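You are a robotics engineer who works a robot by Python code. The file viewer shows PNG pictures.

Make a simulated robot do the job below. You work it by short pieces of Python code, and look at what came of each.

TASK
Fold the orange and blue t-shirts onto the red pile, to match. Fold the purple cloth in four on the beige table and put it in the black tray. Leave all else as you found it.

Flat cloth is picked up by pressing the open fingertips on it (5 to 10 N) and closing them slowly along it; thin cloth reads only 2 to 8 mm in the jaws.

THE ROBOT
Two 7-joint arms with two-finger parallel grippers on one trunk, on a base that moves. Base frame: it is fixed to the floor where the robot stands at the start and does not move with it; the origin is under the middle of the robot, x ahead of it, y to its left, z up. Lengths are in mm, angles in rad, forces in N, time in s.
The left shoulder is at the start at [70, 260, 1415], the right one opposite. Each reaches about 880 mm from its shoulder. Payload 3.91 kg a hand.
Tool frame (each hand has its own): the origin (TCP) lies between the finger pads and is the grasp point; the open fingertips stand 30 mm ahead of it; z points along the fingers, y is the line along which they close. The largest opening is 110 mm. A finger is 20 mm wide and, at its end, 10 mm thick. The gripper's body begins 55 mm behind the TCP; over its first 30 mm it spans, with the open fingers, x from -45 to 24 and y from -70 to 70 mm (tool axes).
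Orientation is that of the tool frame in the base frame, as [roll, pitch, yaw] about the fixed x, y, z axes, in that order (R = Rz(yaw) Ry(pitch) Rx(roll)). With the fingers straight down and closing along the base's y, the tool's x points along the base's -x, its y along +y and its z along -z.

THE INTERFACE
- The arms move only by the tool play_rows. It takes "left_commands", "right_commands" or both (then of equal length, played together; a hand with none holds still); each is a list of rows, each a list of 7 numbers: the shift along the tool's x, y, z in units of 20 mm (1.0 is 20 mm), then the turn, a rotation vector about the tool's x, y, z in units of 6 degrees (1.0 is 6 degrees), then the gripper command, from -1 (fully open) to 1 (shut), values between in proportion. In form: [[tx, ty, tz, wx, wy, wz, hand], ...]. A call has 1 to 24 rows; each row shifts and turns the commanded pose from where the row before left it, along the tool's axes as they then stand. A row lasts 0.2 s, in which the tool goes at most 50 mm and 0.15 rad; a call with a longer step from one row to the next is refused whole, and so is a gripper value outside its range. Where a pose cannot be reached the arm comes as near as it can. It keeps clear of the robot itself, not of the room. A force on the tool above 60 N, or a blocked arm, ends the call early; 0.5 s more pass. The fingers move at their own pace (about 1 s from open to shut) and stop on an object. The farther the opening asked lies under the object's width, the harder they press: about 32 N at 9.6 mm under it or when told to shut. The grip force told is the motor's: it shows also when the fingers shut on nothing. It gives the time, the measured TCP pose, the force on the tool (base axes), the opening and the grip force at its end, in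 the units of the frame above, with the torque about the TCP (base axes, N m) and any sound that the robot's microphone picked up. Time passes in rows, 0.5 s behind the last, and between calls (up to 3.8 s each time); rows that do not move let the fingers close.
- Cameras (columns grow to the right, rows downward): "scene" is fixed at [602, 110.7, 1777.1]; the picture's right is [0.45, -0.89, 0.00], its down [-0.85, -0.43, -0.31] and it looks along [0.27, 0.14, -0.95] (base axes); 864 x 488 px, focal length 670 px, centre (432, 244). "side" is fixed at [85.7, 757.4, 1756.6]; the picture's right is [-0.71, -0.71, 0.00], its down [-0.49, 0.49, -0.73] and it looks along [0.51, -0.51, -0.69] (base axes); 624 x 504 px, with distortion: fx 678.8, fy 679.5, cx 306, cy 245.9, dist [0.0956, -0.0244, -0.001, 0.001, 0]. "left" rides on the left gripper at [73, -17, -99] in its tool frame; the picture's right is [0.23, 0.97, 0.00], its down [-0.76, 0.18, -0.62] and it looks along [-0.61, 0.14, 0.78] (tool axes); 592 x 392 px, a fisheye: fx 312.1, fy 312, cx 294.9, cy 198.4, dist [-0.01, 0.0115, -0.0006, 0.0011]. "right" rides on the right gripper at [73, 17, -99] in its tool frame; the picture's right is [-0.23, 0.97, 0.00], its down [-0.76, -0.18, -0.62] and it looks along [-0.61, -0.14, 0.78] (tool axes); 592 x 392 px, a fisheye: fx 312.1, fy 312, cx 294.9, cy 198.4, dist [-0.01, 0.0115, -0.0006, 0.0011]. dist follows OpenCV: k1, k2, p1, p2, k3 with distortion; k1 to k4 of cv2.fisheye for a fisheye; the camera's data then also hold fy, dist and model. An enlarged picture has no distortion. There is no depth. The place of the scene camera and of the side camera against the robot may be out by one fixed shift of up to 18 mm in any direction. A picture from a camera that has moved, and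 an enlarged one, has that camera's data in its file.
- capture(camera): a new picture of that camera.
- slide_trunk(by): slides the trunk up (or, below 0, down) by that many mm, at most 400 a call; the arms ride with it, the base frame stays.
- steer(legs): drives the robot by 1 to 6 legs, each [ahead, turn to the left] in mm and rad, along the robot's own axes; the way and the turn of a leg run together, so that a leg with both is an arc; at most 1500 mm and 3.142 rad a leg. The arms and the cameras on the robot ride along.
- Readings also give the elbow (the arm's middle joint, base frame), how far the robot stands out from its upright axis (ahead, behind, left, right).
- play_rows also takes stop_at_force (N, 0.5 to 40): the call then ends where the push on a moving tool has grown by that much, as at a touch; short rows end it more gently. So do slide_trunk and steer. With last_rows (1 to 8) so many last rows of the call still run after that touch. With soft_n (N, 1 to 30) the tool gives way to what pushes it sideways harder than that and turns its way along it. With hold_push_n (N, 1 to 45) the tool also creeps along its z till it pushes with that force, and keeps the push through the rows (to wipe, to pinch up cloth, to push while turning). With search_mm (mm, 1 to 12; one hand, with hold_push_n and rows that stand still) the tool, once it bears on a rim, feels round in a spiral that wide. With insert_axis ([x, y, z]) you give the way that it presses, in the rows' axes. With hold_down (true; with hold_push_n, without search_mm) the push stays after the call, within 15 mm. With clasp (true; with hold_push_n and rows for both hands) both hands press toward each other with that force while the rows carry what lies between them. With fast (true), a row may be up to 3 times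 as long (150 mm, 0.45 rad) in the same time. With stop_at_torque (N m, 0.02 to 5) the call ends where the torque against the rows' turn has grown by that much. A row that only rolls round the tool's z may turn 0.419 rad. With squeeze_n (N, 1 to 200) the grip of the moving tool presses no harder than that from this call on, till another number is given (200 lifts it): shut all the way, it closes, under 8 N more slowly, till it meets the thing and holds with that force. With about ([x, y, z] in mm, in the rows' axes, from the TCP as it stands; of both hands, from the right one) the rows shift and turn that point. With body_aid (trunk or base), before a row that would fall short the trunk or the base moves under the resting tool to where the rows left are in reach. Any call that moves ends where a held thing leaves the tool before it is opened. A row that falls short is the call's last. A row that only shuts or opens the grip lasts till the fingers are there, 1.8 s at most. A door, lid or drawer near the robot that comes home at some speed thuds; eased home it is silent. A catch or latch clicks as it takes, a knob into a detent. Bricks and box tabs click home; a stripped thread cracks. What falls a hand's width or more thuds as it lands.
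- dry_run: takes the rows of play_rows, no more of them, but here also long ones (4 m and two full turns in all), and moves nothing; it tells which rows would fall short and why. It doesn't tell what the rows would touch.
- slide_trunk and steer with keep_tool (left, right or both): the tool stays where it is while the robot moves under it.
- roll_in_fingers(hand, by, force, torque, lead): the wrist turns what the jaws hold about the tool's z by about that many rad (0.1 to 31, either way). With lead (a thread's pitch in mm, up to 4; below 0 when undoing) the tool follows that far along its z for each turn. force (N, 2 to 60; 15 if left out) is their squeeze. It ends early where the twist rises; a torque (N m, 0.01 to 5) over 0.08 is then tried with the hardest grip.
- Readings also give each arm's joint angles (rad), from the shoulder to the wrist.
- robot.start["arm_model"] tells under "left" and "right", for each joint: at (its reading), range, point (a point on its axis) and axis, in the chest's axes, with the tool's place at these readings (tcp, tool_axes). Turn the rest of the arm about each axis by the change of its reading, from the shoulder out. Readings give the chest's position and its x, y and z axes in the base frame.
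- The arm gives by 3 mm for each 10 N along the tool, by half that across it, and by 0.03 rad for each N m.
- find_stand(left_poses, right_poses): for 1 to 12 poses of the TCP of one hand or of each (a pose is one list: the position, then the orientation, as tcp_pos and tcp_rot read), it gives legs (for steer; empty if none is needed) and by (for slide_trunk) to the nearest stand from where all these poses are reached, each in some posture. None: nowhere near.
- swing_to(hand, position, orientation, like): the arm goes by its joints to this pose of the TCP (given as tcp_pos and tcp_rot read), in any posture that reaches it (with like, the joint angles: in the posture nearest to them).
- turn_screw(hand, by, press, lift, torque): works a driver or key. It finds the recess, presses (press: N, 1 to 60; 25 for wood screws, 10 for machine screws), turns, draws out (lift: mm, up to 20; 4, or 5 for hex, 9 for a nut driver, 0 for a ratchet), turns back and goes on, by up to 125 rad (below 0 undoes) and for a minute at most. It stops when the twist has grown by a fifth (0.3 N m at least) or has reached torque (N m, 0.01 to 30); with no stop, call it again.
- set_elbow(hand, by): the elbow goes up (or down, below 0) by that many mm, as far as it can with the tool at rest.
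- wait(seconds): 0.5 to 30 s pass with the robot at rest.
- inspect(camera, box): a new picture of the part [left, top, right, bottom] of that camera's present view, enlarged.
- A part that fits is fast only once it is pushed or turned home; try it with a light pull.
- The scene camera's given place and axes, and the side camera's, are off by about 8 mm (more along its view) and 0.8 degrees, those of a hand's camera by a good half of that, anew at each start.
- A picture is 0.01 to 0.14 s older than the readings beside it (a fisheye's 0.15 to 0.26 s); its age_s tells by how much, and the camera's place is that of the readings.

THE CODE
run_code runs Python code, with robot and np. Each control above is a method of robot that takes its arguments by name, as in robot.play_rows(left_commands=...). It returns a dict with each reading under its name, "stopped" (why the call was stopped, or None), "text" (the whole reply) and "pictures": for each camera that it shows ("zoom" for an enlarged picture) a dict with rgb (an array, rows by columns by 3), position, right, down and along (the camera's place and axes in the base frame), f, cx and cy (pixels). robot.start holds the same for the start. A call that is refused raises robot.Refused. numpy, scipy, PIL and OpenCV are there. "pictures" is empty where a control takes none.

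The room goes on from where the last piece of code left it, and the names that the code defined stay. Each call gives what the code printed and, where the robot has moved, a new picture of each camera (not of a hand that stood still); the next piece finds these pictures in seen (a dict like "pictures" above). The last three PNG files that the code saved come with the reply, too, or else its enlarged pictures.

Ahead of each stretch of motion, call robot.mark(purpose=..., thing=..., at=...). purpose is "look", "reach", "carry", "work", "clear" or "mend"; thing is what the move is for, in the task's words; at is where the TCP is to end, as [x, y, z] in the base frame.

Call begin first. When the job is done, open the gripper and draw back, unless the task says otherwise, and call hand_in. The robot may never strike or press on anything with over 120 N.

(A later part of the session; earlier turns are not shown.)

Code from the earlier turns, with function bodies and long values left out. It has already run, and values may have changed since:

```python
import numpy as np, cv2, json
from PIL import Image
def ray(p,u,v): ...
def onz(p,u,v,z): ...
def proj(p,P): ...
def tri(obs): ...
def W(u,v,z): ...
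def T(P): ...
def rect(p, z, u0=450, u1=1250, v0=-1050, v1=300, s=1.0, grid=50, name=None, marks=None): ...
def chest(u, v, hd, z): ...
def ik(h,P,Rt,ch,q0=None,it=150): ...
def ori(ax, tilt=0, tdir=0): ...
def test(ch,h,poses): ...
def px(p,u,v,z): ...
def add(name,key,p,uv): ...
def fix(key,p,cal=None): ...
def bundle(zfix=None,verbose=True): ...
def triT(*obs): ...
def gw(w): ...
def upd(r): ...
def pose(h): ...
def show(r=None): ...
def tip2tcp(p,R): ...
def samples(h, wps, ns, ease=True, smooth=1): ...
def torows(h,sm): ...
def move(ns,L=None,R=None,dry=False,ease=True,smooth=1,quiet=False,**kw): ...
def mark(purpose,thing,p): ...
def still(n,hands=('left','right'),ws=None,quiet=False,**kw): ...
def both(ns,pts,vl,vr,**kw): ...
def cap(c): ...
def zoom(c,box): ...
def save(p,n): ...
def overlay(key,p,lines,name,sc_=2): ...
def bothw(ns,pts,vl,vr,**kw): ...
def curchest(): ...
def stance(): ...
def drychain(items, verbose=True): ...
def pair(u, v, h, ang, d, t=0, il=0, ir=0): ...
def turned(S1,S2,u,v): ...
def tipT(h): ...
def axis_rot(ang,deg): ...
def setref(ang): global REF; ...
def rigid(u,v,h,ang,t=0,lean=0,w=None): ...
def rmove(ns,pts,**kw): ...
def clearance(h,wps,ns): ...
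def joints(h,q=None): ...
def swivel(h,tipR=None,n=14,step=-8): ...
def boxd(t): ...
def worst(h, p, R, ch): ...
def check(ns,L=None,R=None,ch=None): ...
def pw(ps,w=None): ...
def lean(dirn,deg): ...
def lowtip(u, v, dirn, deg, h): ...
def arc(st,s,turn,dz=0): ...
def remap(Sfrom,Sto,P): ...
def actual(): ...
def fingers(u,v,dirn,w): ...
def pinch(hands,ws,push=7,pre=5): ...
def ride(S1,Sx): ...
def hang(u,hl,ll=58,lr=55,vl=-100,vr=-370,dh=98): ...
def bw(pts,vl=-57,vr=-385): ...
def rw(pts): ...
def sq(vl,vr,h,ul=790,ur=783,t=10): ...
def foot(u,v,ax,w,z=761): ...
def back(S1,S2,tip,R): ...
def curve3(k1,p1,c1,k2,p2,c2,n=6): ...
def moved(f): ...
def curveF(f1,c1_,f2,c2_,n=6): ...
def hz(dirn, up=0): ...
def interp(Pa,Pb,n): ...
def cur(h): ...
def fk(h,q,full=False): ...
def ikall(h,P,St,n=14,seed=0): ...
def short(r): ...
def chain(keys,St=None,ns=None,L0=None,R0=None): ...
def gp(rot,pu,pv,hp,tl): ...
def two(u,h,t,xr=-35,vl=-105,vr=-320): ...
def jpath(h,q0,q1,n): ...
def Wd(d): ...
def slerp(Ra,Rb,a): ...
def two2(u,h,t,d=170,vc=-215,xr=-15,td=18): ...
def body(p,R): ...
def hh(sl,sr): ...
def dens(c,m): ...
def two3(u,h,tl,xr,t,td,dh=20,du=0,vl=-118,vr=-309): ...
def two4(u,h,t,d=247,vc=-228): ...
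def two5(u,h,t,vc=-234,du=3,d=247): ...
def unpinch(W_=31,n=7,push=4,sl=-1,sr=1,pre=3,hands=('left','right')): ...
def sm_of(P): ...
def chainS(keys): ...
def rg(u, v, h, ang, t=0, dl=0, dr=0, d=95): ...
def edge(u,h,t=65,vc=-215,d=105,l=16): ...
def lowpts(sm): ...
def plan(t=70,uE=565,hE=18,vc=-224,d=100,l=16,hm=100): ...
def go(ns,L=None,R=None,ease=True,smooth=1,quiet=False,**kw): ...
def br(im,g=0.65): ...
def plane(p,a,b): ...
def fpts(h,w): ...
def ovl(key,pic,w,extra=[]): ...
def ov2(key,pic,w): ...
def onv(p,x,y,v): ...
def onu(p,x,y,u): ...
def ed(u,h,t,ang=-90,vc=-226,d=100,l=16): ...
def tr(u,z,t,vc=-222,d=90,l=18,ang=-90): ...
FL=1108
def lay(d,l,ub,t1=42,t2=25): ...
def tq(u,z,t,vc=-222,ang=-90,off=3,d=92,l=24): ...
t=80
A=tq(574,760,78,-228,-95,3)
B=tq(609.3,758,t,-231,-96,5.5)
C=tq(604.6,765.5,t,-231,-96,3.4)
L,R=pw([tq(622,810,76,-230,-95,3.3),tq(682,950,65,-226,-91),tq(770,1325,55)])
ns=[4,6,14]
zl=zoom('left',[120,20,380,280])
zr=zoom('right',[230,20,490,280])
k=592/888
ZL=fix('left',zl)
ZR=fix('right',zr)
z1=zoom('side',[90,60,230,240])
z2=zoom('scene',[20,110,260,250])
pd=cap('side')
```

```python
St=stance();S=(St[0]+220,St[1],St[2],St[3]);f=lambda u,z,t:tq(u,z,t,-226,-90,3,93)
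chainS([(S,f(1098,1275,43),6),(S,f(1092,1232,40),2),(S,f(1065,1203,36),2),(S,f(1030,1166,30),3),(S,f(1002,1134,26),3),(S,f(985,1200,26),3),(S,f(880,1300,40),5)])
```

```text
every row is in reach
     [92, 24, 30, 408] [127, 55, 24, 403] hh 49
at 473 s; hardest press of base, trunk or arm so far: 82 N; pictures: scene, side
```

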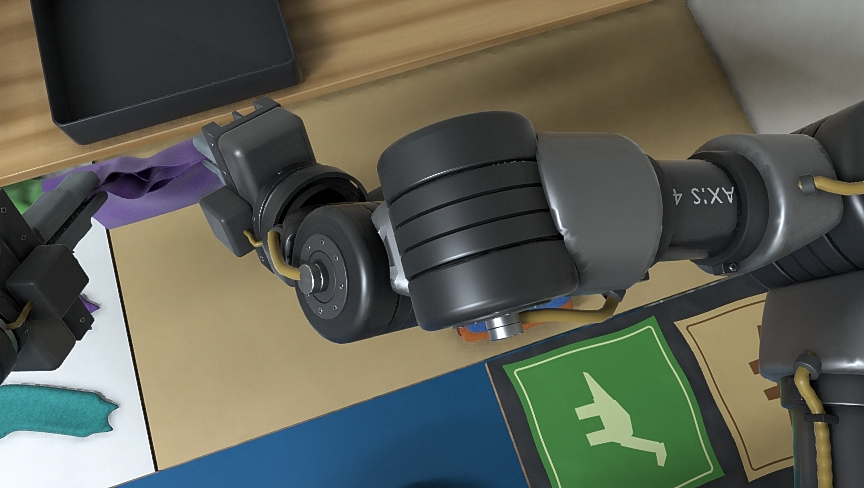

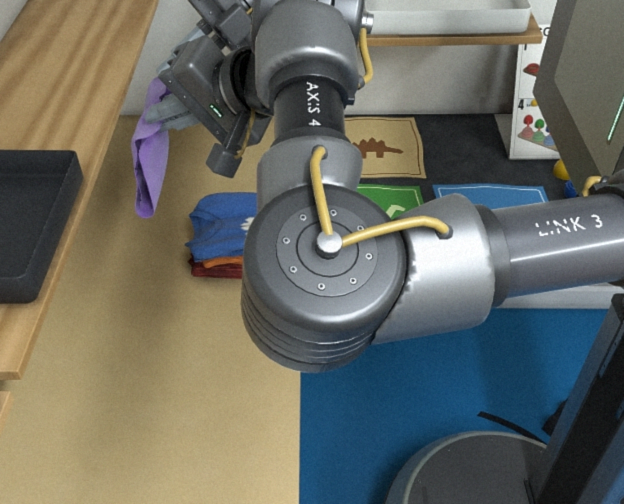

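```python
mark('carry','purple cloth',(1002,-180,1134))
r=upd(robot.steer(legs=[[220,0]]));show(r);print(stance())
ps=cap('scene');pd=cap('side');pl=cap('left');pr=cap('right')
Image.fromarray(np.hstack([ps['rgb'],pd['rgb'][:488]])).save('a.png')
Image.fromarray(np.hstack([br(pl['rgb']),br(pr['rgb'])])).resize((1776,588),Image.LANCZOS).save('b.png')
```

```text
t 475.1 stopped None
  left tcp [ 972.5 -169.2 1341.1] tip [ 994.9 -181.4 1325.4] z [ 0.75 -0.41 -0.52] x [ 0.33  0.91 -0.23] F [ 0.6  0.6 -0.6] w 3.1 gf 21.2 q [1.57, 0.34, -1.22, 2.0, -1.38, -0.77, 1.24] elb [ 815.  168. 1432.]
  right tcp [ 975.4 -282.3 1338.4] tip [ 997.9 -270.1 1322.7] z [ 0.75  0.41 -0.52] x [ 0.33 -0.91 -0.23] F [ 0.1 -0.1 -0.2] w 3.4 gf 20.1 q [1.56, 0.55, -1.24, 2.08, -1.23, -0.69, 1.09] elb [ 781. -624. 1429.]
   ['hardest press of base, trunk or arm so far: 82 N', 'stops so far: 2']
(np.float64(379.9), np.float64(-189.6), np.float64(-0.5), np.float64(1422.8))
at 476 s; hardest press of base, trunk or arm so far: 82 N; pictures: scene, right, left, side, a.png, b.png
```

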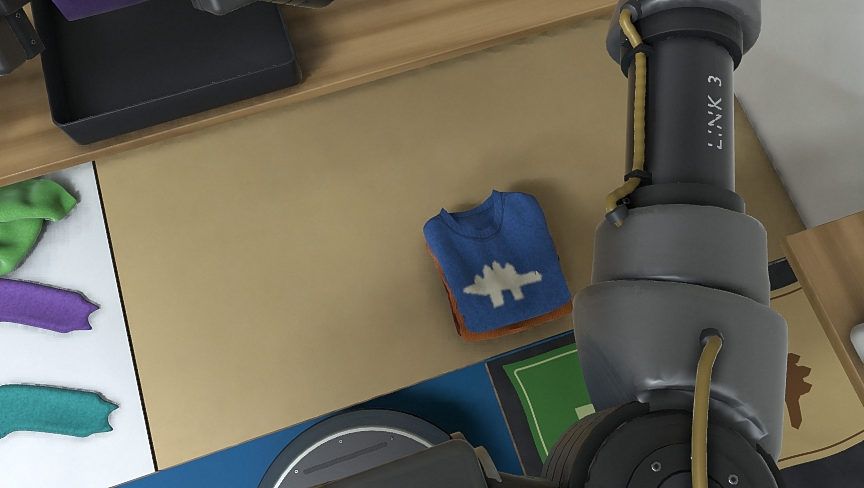

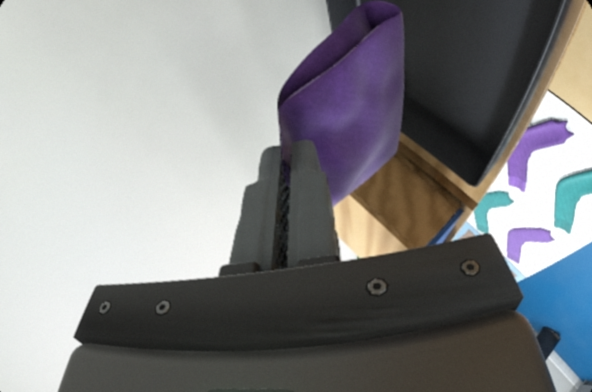

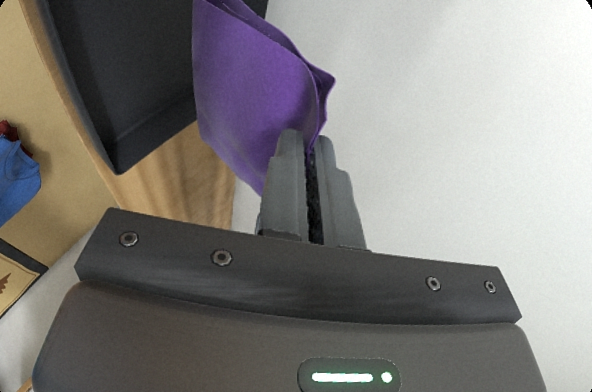

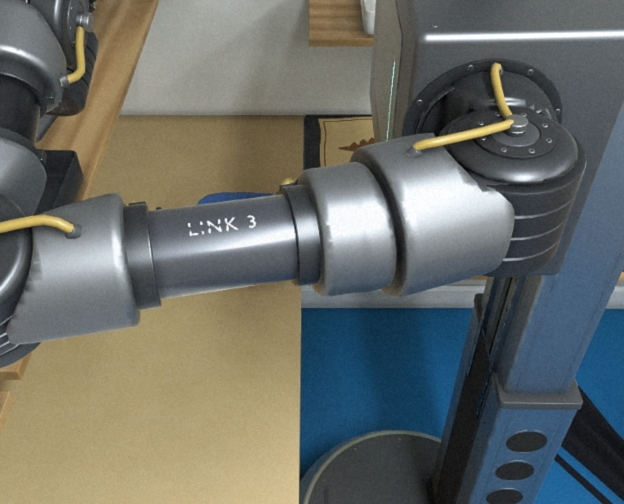

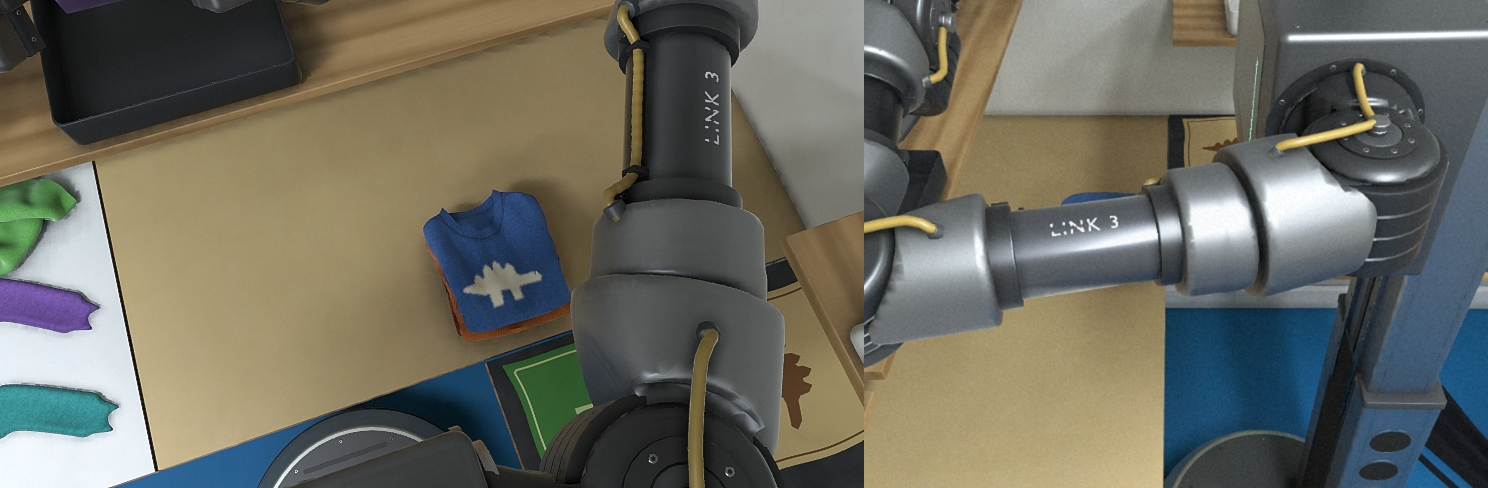

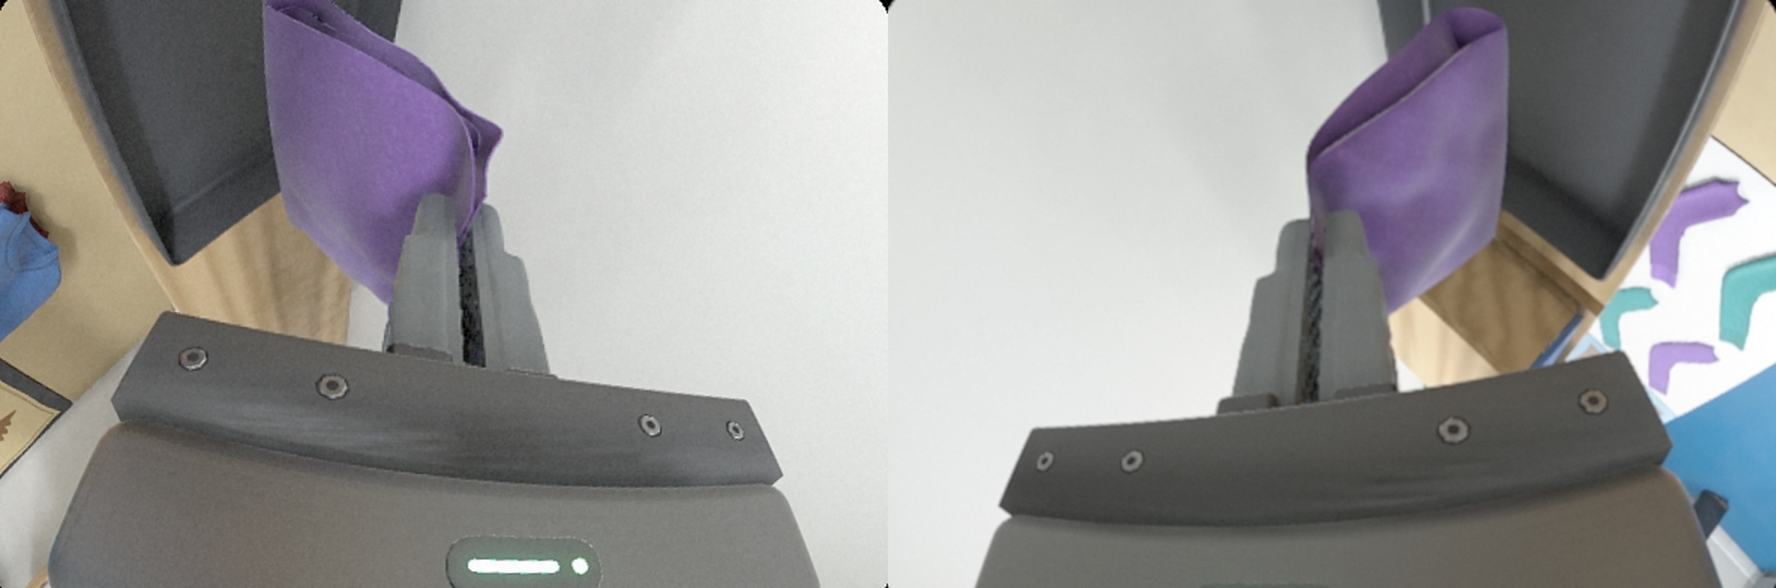

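```python
PL=fix('left',pl);PR=fix('right',pr)
print('FR rim',T(onz(PL,176/1.5,266/1.5,1153)).round(),'FL rim',T(onz(PR,(1603-888)/1.5,281/1.5,1153)).round())
print('far rim',T(onz(PL,400/1.5,15/1.5,1153)).round(),T(onz(PR,(1385-888)/1.5,35/1.5,1153)).round(),'far floor',T(onz(PR,(1426-888)/1.5,10/1.5,1108)).round())
print('hang: bottom corners',onv(PL,290/1.5,218/1.5,-298).round(),onv(PR,(1497-888)/1.5,237/1.5,-152).round())
f=lambda u,z,t:tq(u,z,t,-226,-90,3,93)
L,R=pw([f(1096,1275,43),f(1092,1232,40),f(1065,1203,36),f(1030,1166,30),f(1002,1134,26)]);ns=[8,3,3,4,4]
move(ns,L,R,dry=True);check(ns,L,R)
```

```text
FR rim [ 937. -359. 1153.] FL rim [ 937.  -91. 1153.]
far rim [1159. -243. 1153.] [1154. -202. 1153.] far floor [1152. -205. 1108.]
hang: bottom corners [1003. -298. 1219.] [ 999. -152. 1217.]
left max step 15.4 0.029
right max step 15.6 0.029
every row is in reach
left worst-case elbow 84 (row 6 ) j5 24 (row 22 ) hand 30 (row 20 ) body over table 408
right worst-case elbow 123 (row 8 ) j5 55 (row 22 ) hand 24 (row 20 ) body over table 403
at 477 s; hardest press of base, trunk or arm so far: 82 N; pictures: scene, side
```

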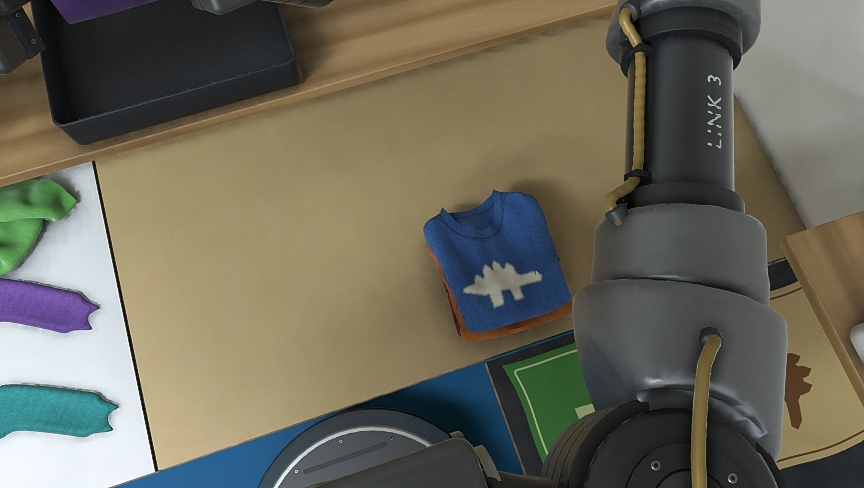

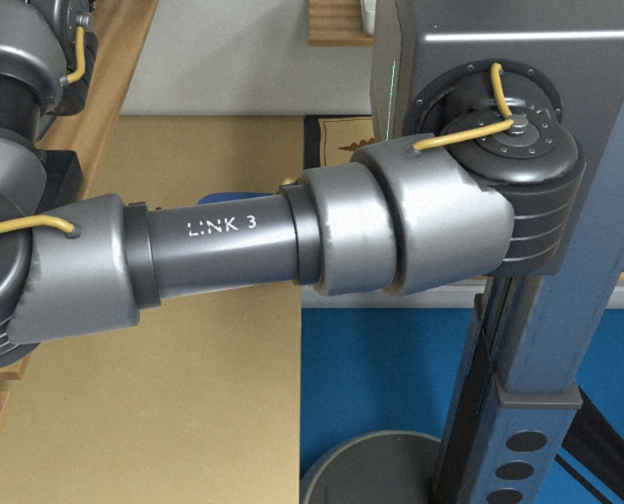

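```python
L,R=pw([f(1104,1272,43),f(1100,1232,40),f(1070,1202,36),f(1033,1166,30),f(1003,1135,26)]);ns=[8,3,3,4,5]
check(ns,L,R)
mark('carry','purple cloth',L[-1][0])
r=go(ns,L,R)
pl=cap('left');pr=cap('right')
Image.fromarray(np.hstack([br(pl['rgb']),br(pr['rgb'])])).resize((1776,588),Image.LANCZOS).save('b.png')
```

```text
left worst-case elbow 84 (row 6 ) j5 24 (row 23 ) hand 29 (row 21 ) body over table 409
right worst-case elbow 122 (row 8 ) j5 55 (row 23 ) hand 23 (row 21 ) body over table 404
t 481.7 stopped None
  left tcp [ 987.1 -167.3 1163.7] tip [ 999.2 -179.4 1139. ] z [ 0.4  -0.4  -0.82] x [ 0.17  0.92 -0.36] F [0.4 0.4 0. ] w 3.1 gf 21.6 q [1.35, 0.34, -1.34, 1.62, -1.15, -0.44, 1.0] elb [ 810.  163. 1350.]
  right tcp [ 989.7 -284.  1158.3] tip [1001.8 -271.8 1133.7] z [ 0.41  0.41 -0.82] x [ 0.18 -0.91 -0.36] F [ 0.1 -0.5  0. ] w 3.4 gf 19.6 q [1.31, 0.48, -1.28, 1.67, -1.14, -0.39, 0.88] elb [ 783. -602. 1341.]
   ["left joints allow a turn about the tool's z of: [4.538, -2.094]", "right joints allow a turn about the tool's z of: [2.269, -4.363]", 'hardest press of base, trunk or arm so far: 82 N', 'stops so far: 2']
at 482 s; hardest press of base, trunk or arm so far: 82 N; pictures: scene, right, left, side, b.png
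```

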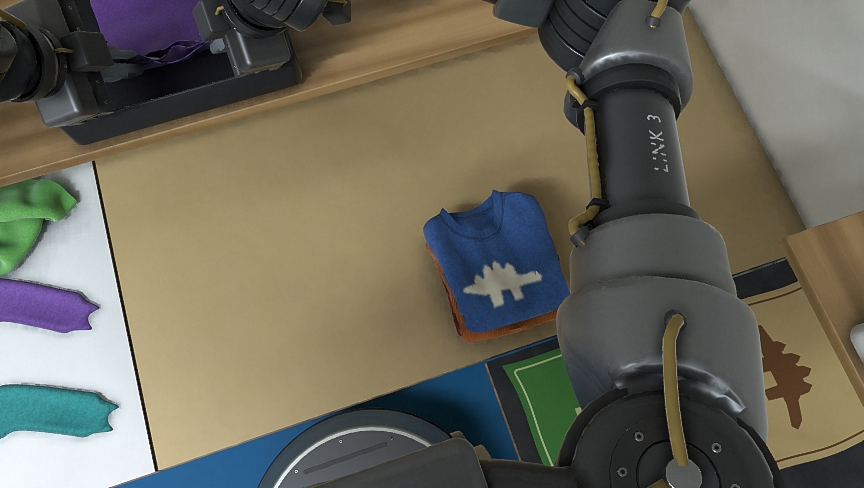

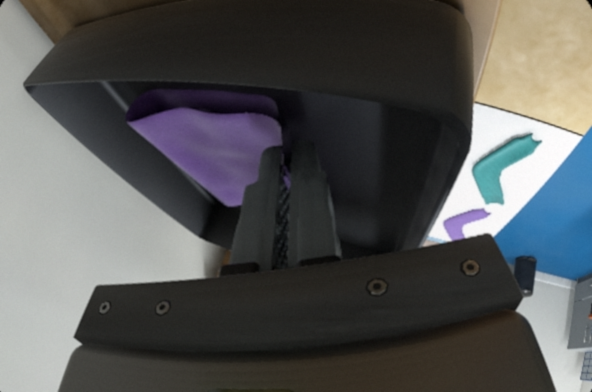

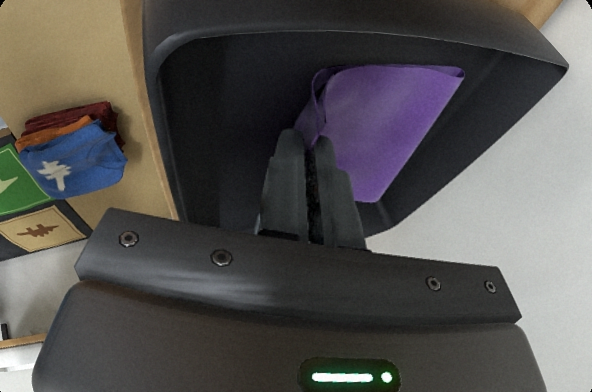

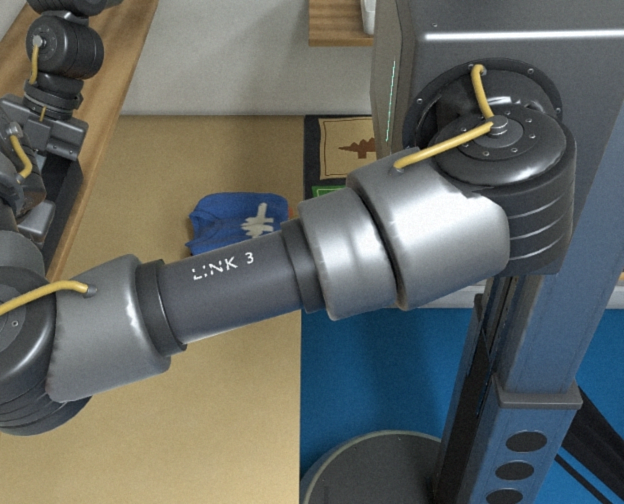

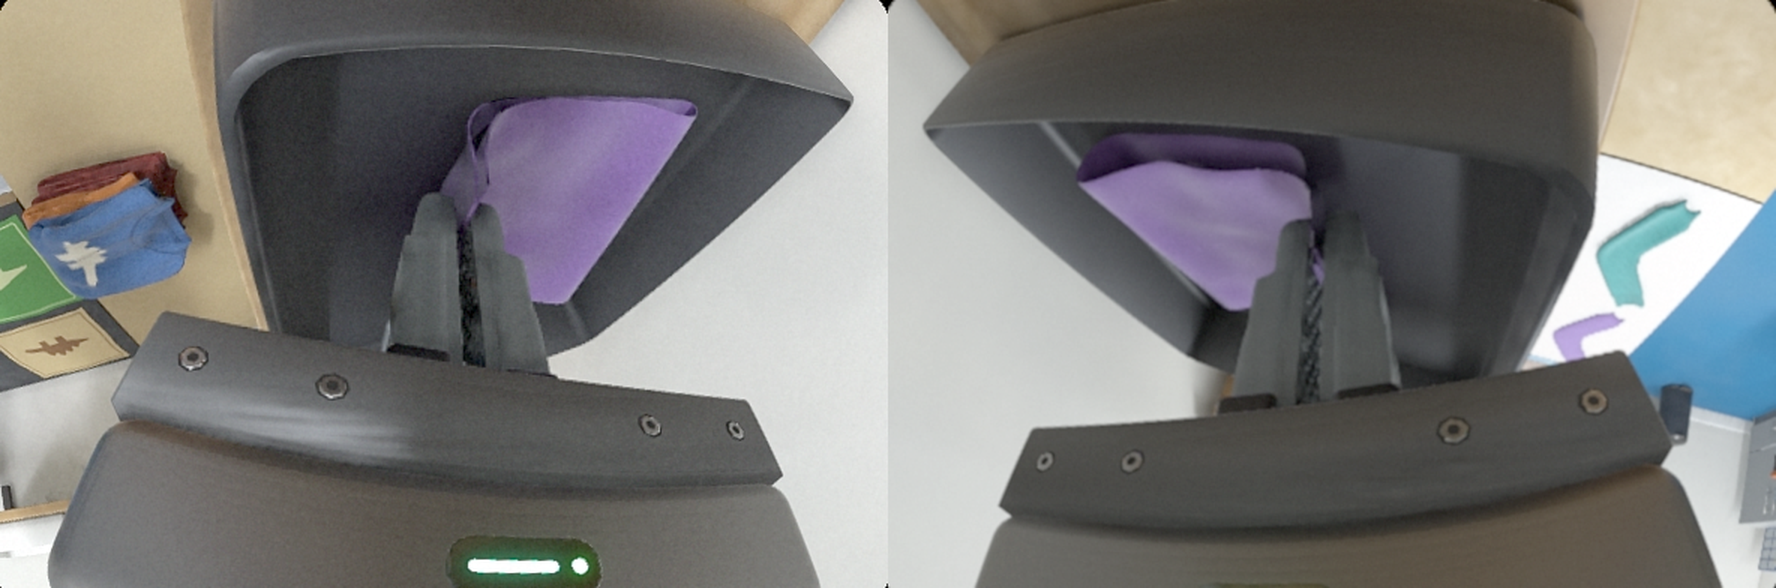

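```python
zl=zoom('left',[270,40,400,170]);zr=zoom('right',[200,60,340,200])
Image.fromarray(np.hstack([br(zl['rgb'],.5),br(zr['rgb'],.5)])).resize((1776,888),Image.LANCZOS).save('a.png')
z2=zoom('scene',[20,0,320,150]);Image.fromarray(br(z2['rgb'],.55)).resize((1728,976),Image.LANCZOS).save('c.png')
PL=fix('left',pl);PR=fix('right',pr)
print('fold',T(onz(PL,696/1.5,112/1.5,1117)).round(),T(onz(PR,(1079-888)/1.5,178/1.5,1125)).round())
print('left side edge',[onv(PL,x/1.5,y/1.5,-150).round().tolist() for x,y in((469,140),(470,118),(482,104),(520,98),(600,97),(690,102))])
print('right side edge',[onv(PR,(x-888)/1.5,y/1.5,-297).round().tolist() for x,y in((1307,175),(1302,152),(1280,142),(1200,135),(1110,135))])
```

```text
fold [1118. -153. 1117.] [1132. -275. 1125.]
left side edge [[1001.0, -150.0, 1130.0], [1005.0, -150.0, 1121.0], [1011.0, -150.0, 1115.0], [1026.0, -150.0, 1113.0], [1061.0, -150.0, 1113.0], [1114.0, -150.0, 1114.0]]
right side edge [[1005.0, -297.0, 1128.0], [1010.0, -297.0, 1120.0], [1019.0, -297.0, 1116.0], [1051.0, -297.0, 1116.0], [1097.0, -297.0, 1117.0]]
at 482 s; hardest press of base, trunk or arm so far: 82 N; pictures: a.png, c.png
```

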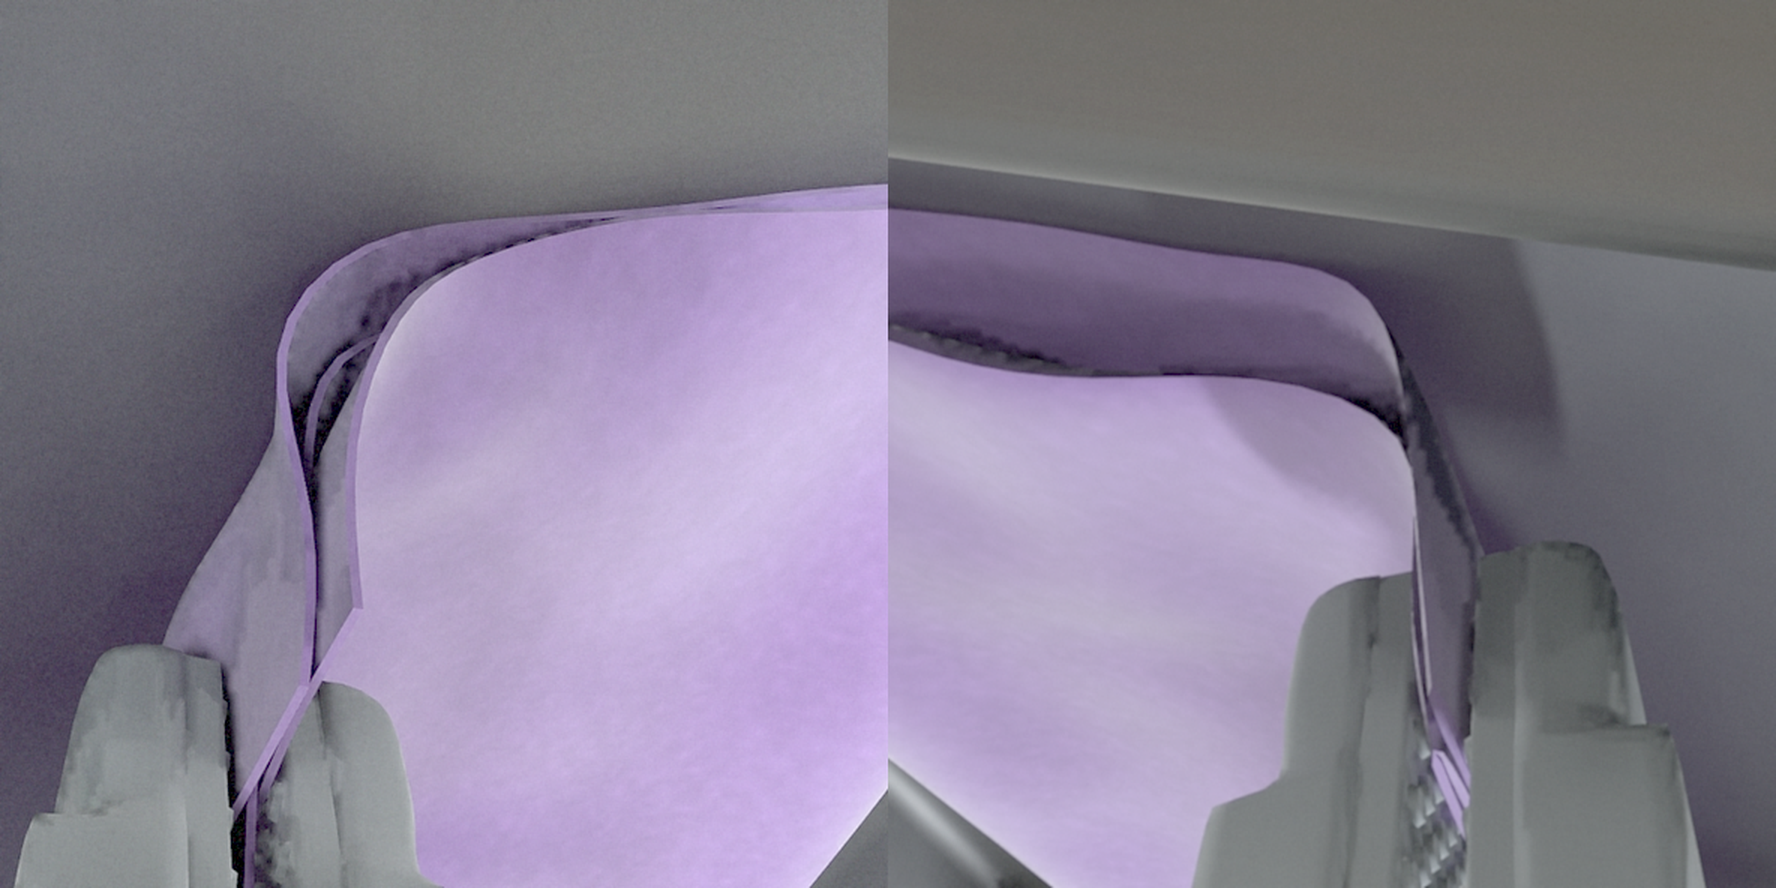

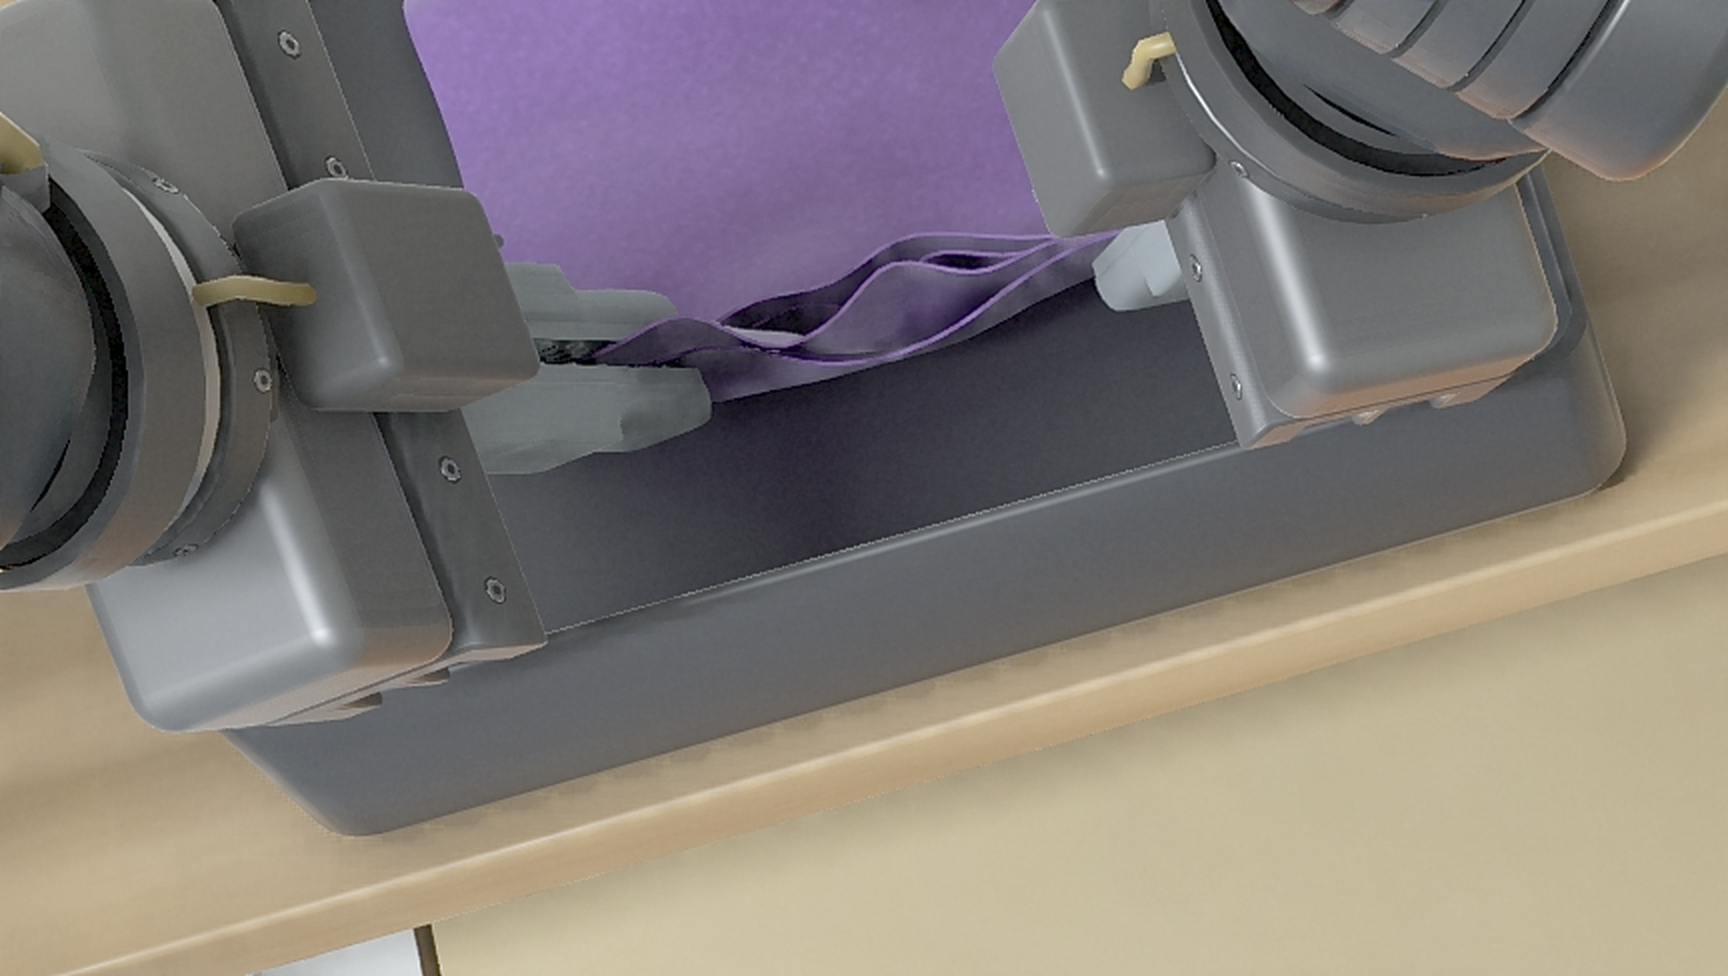

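```python
P1=f(996,1137,26);P2=f(986,1172,26);P3=tq(955,1255,32,-226,-90,0,120)
L=[(P1[0][0],P1[0][1],16),(P2[0][0],P2[0][1],18),(P3[0][0],P3[0][1],45)]
R=[(P1[1][0],P1[1][1],16),(P2[1][0],P2[1][1],18),(P3[1][0],P3[1][1],45)]
ns=[5,6,6];check(ns,L,R)
mark('clear','purple cloth',P3[0][0])
r=go(ns,L,R,ease=False)
pl=cap('left');pr=cap('right')
Image.fromarray(np.hstack([br(pl['rgb']),br(pr['rgb'])])).resize((1776,588),Image.LANCZOS).save('b.png')
z2=zoom('scene',[20,0,320,150]);Image.fromarray(br(z2['rgb'],.55)).resize((1728,976),Image.LANCZOS).save('c.png')
```

```text
left worst-case elbow 95 (row 15 ) j5 27 (row 1 ) hand 33 (row 1 ) body over table 411
right worst-case elbow 143 (row 17 ) j5 57 (row 1 ) hand 31 (row 1 ) body over table 405
t 485.7 stopped None
  left tcp [ 940.6 -152.6 1278.3] tip [ 955.1 -164.8 1255.1] z [ 0.49 -0.41 -0.77] x [ 0.22  0.91 -0.34] F [0.6 0.  0.1] w 44.5 gf 0.0 q [1.68, 0.41, -1.46, 1.96, -1.21, -0.36, 1.38] elb [ 806.  190. 1466.]
  right tcp [ 941.2 -298.5 1278.8] tip [ 955.6 -286.4 1255.5] z [ 0.48  0.41 -0.78] x [ 0.21 -0.91 -0.35] F [ 0.  -0.1 -0.1] w 44.5 gf 0.0 q [1.63, 0.58, -1.38, 2.01, -1.24, -0.31, 1.25] elb [ 776. -634. 1447.]
   ["left joints allow a turn about the tool's z of: [4.538, -1.571]", "right joints allow a turn about the tool's z of: [1.745, -4.363]", 'hardest press of base, trunk or arm so far: 82 N', 'stops so far: 2']
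at 486 s; hardest press of base, trunk or arm so far: 82 N; pictures: scene, right, left, side, b.png, c.png
```

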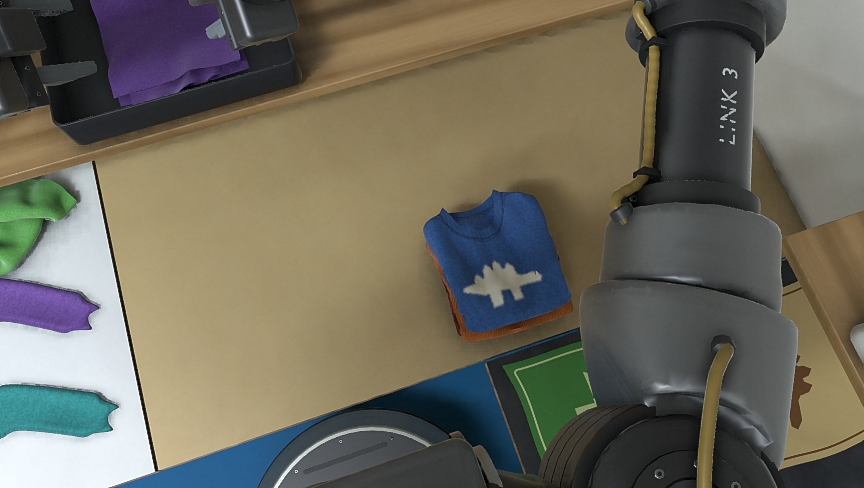

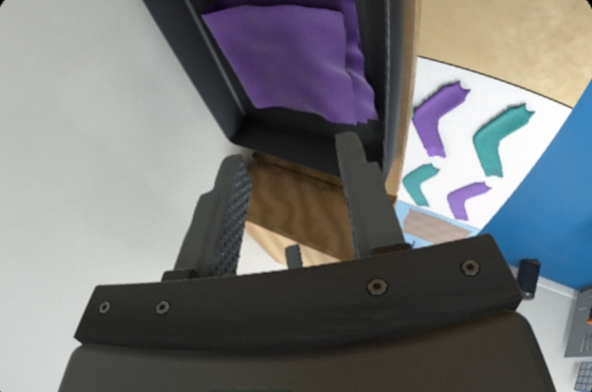

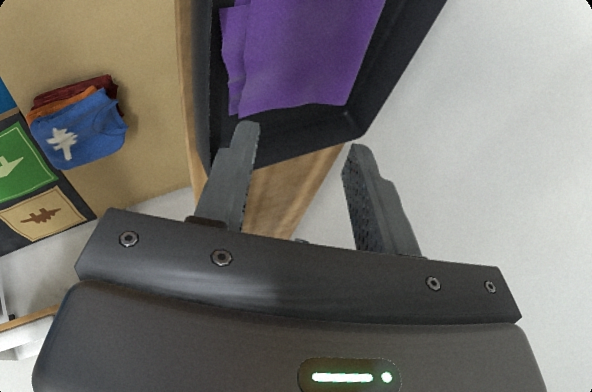

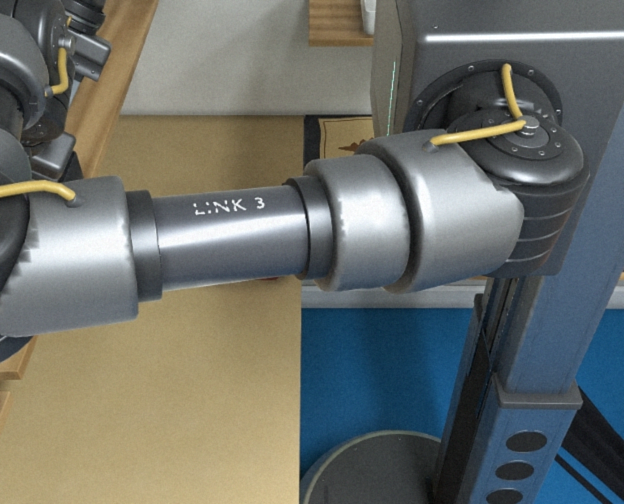

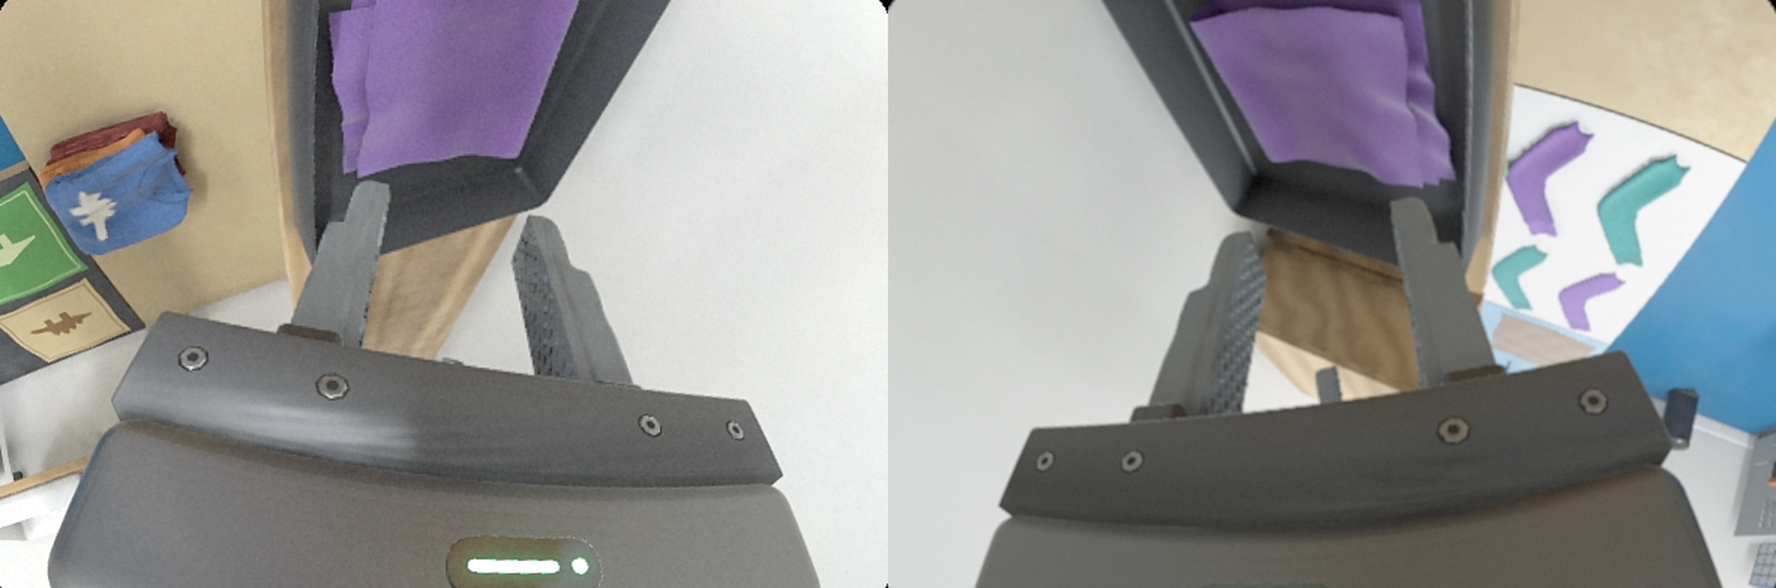

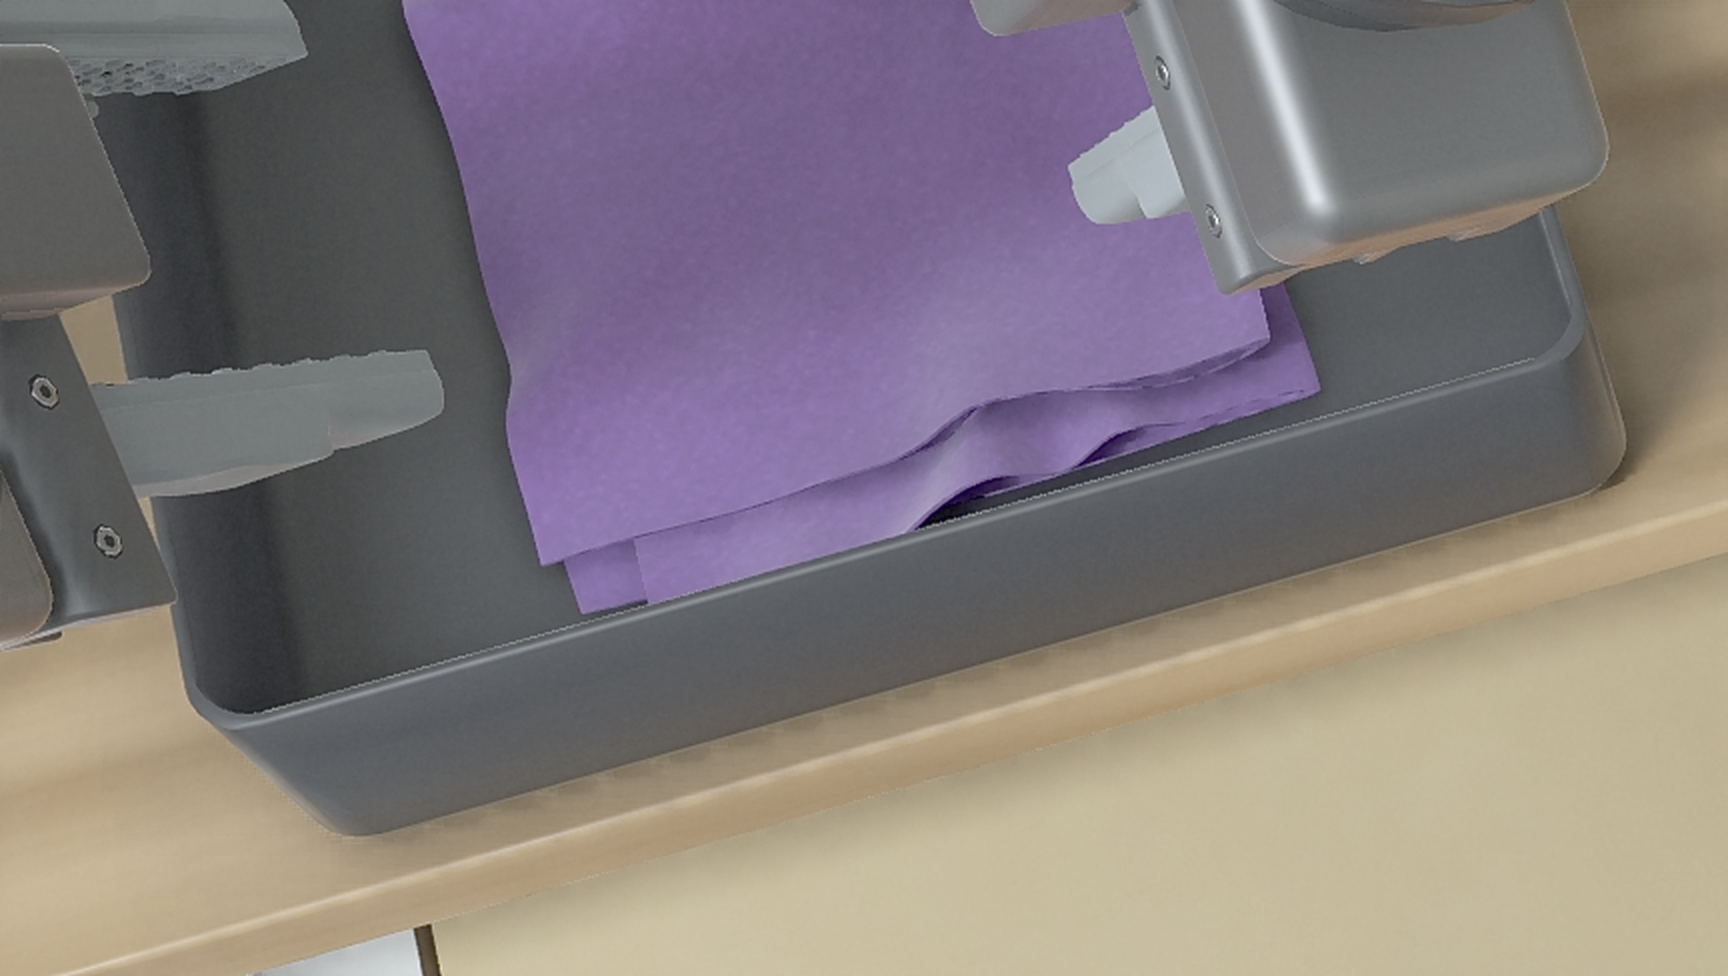

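```python
zl=zoom('left',[200,0,400,200]);zr=zoom('right',[190,0,400,200])
a=rect(fix('left',pl),1114,930,1170,-370,-80,3,20,'t1.png');b=rect(fix('right',pr),1114,930,1170,-370,-80,3,20,'t2.png')
Image.fromarray(np.hstack([br(np.array(Image.open('t1.png'))),br(np.array(Image.open('t2.png')))])).save('a.png')
Image.fromarray(np.hstack([br(zl['rgb'],.55),br(zr['rgb'],.55)])).resize((1776,888),Image.LANCZOS).save('b.png')
z3=zoom('scene',[400,170,600,360]);Image.fromarray(z3['rgb']).resize((1728,976),Image.LANCZOS).save('c.png')
```

```text
at 486 s; hardest press of base, trunk or arm so far: 82 N; pictures: a.png, b.png, c.png
```

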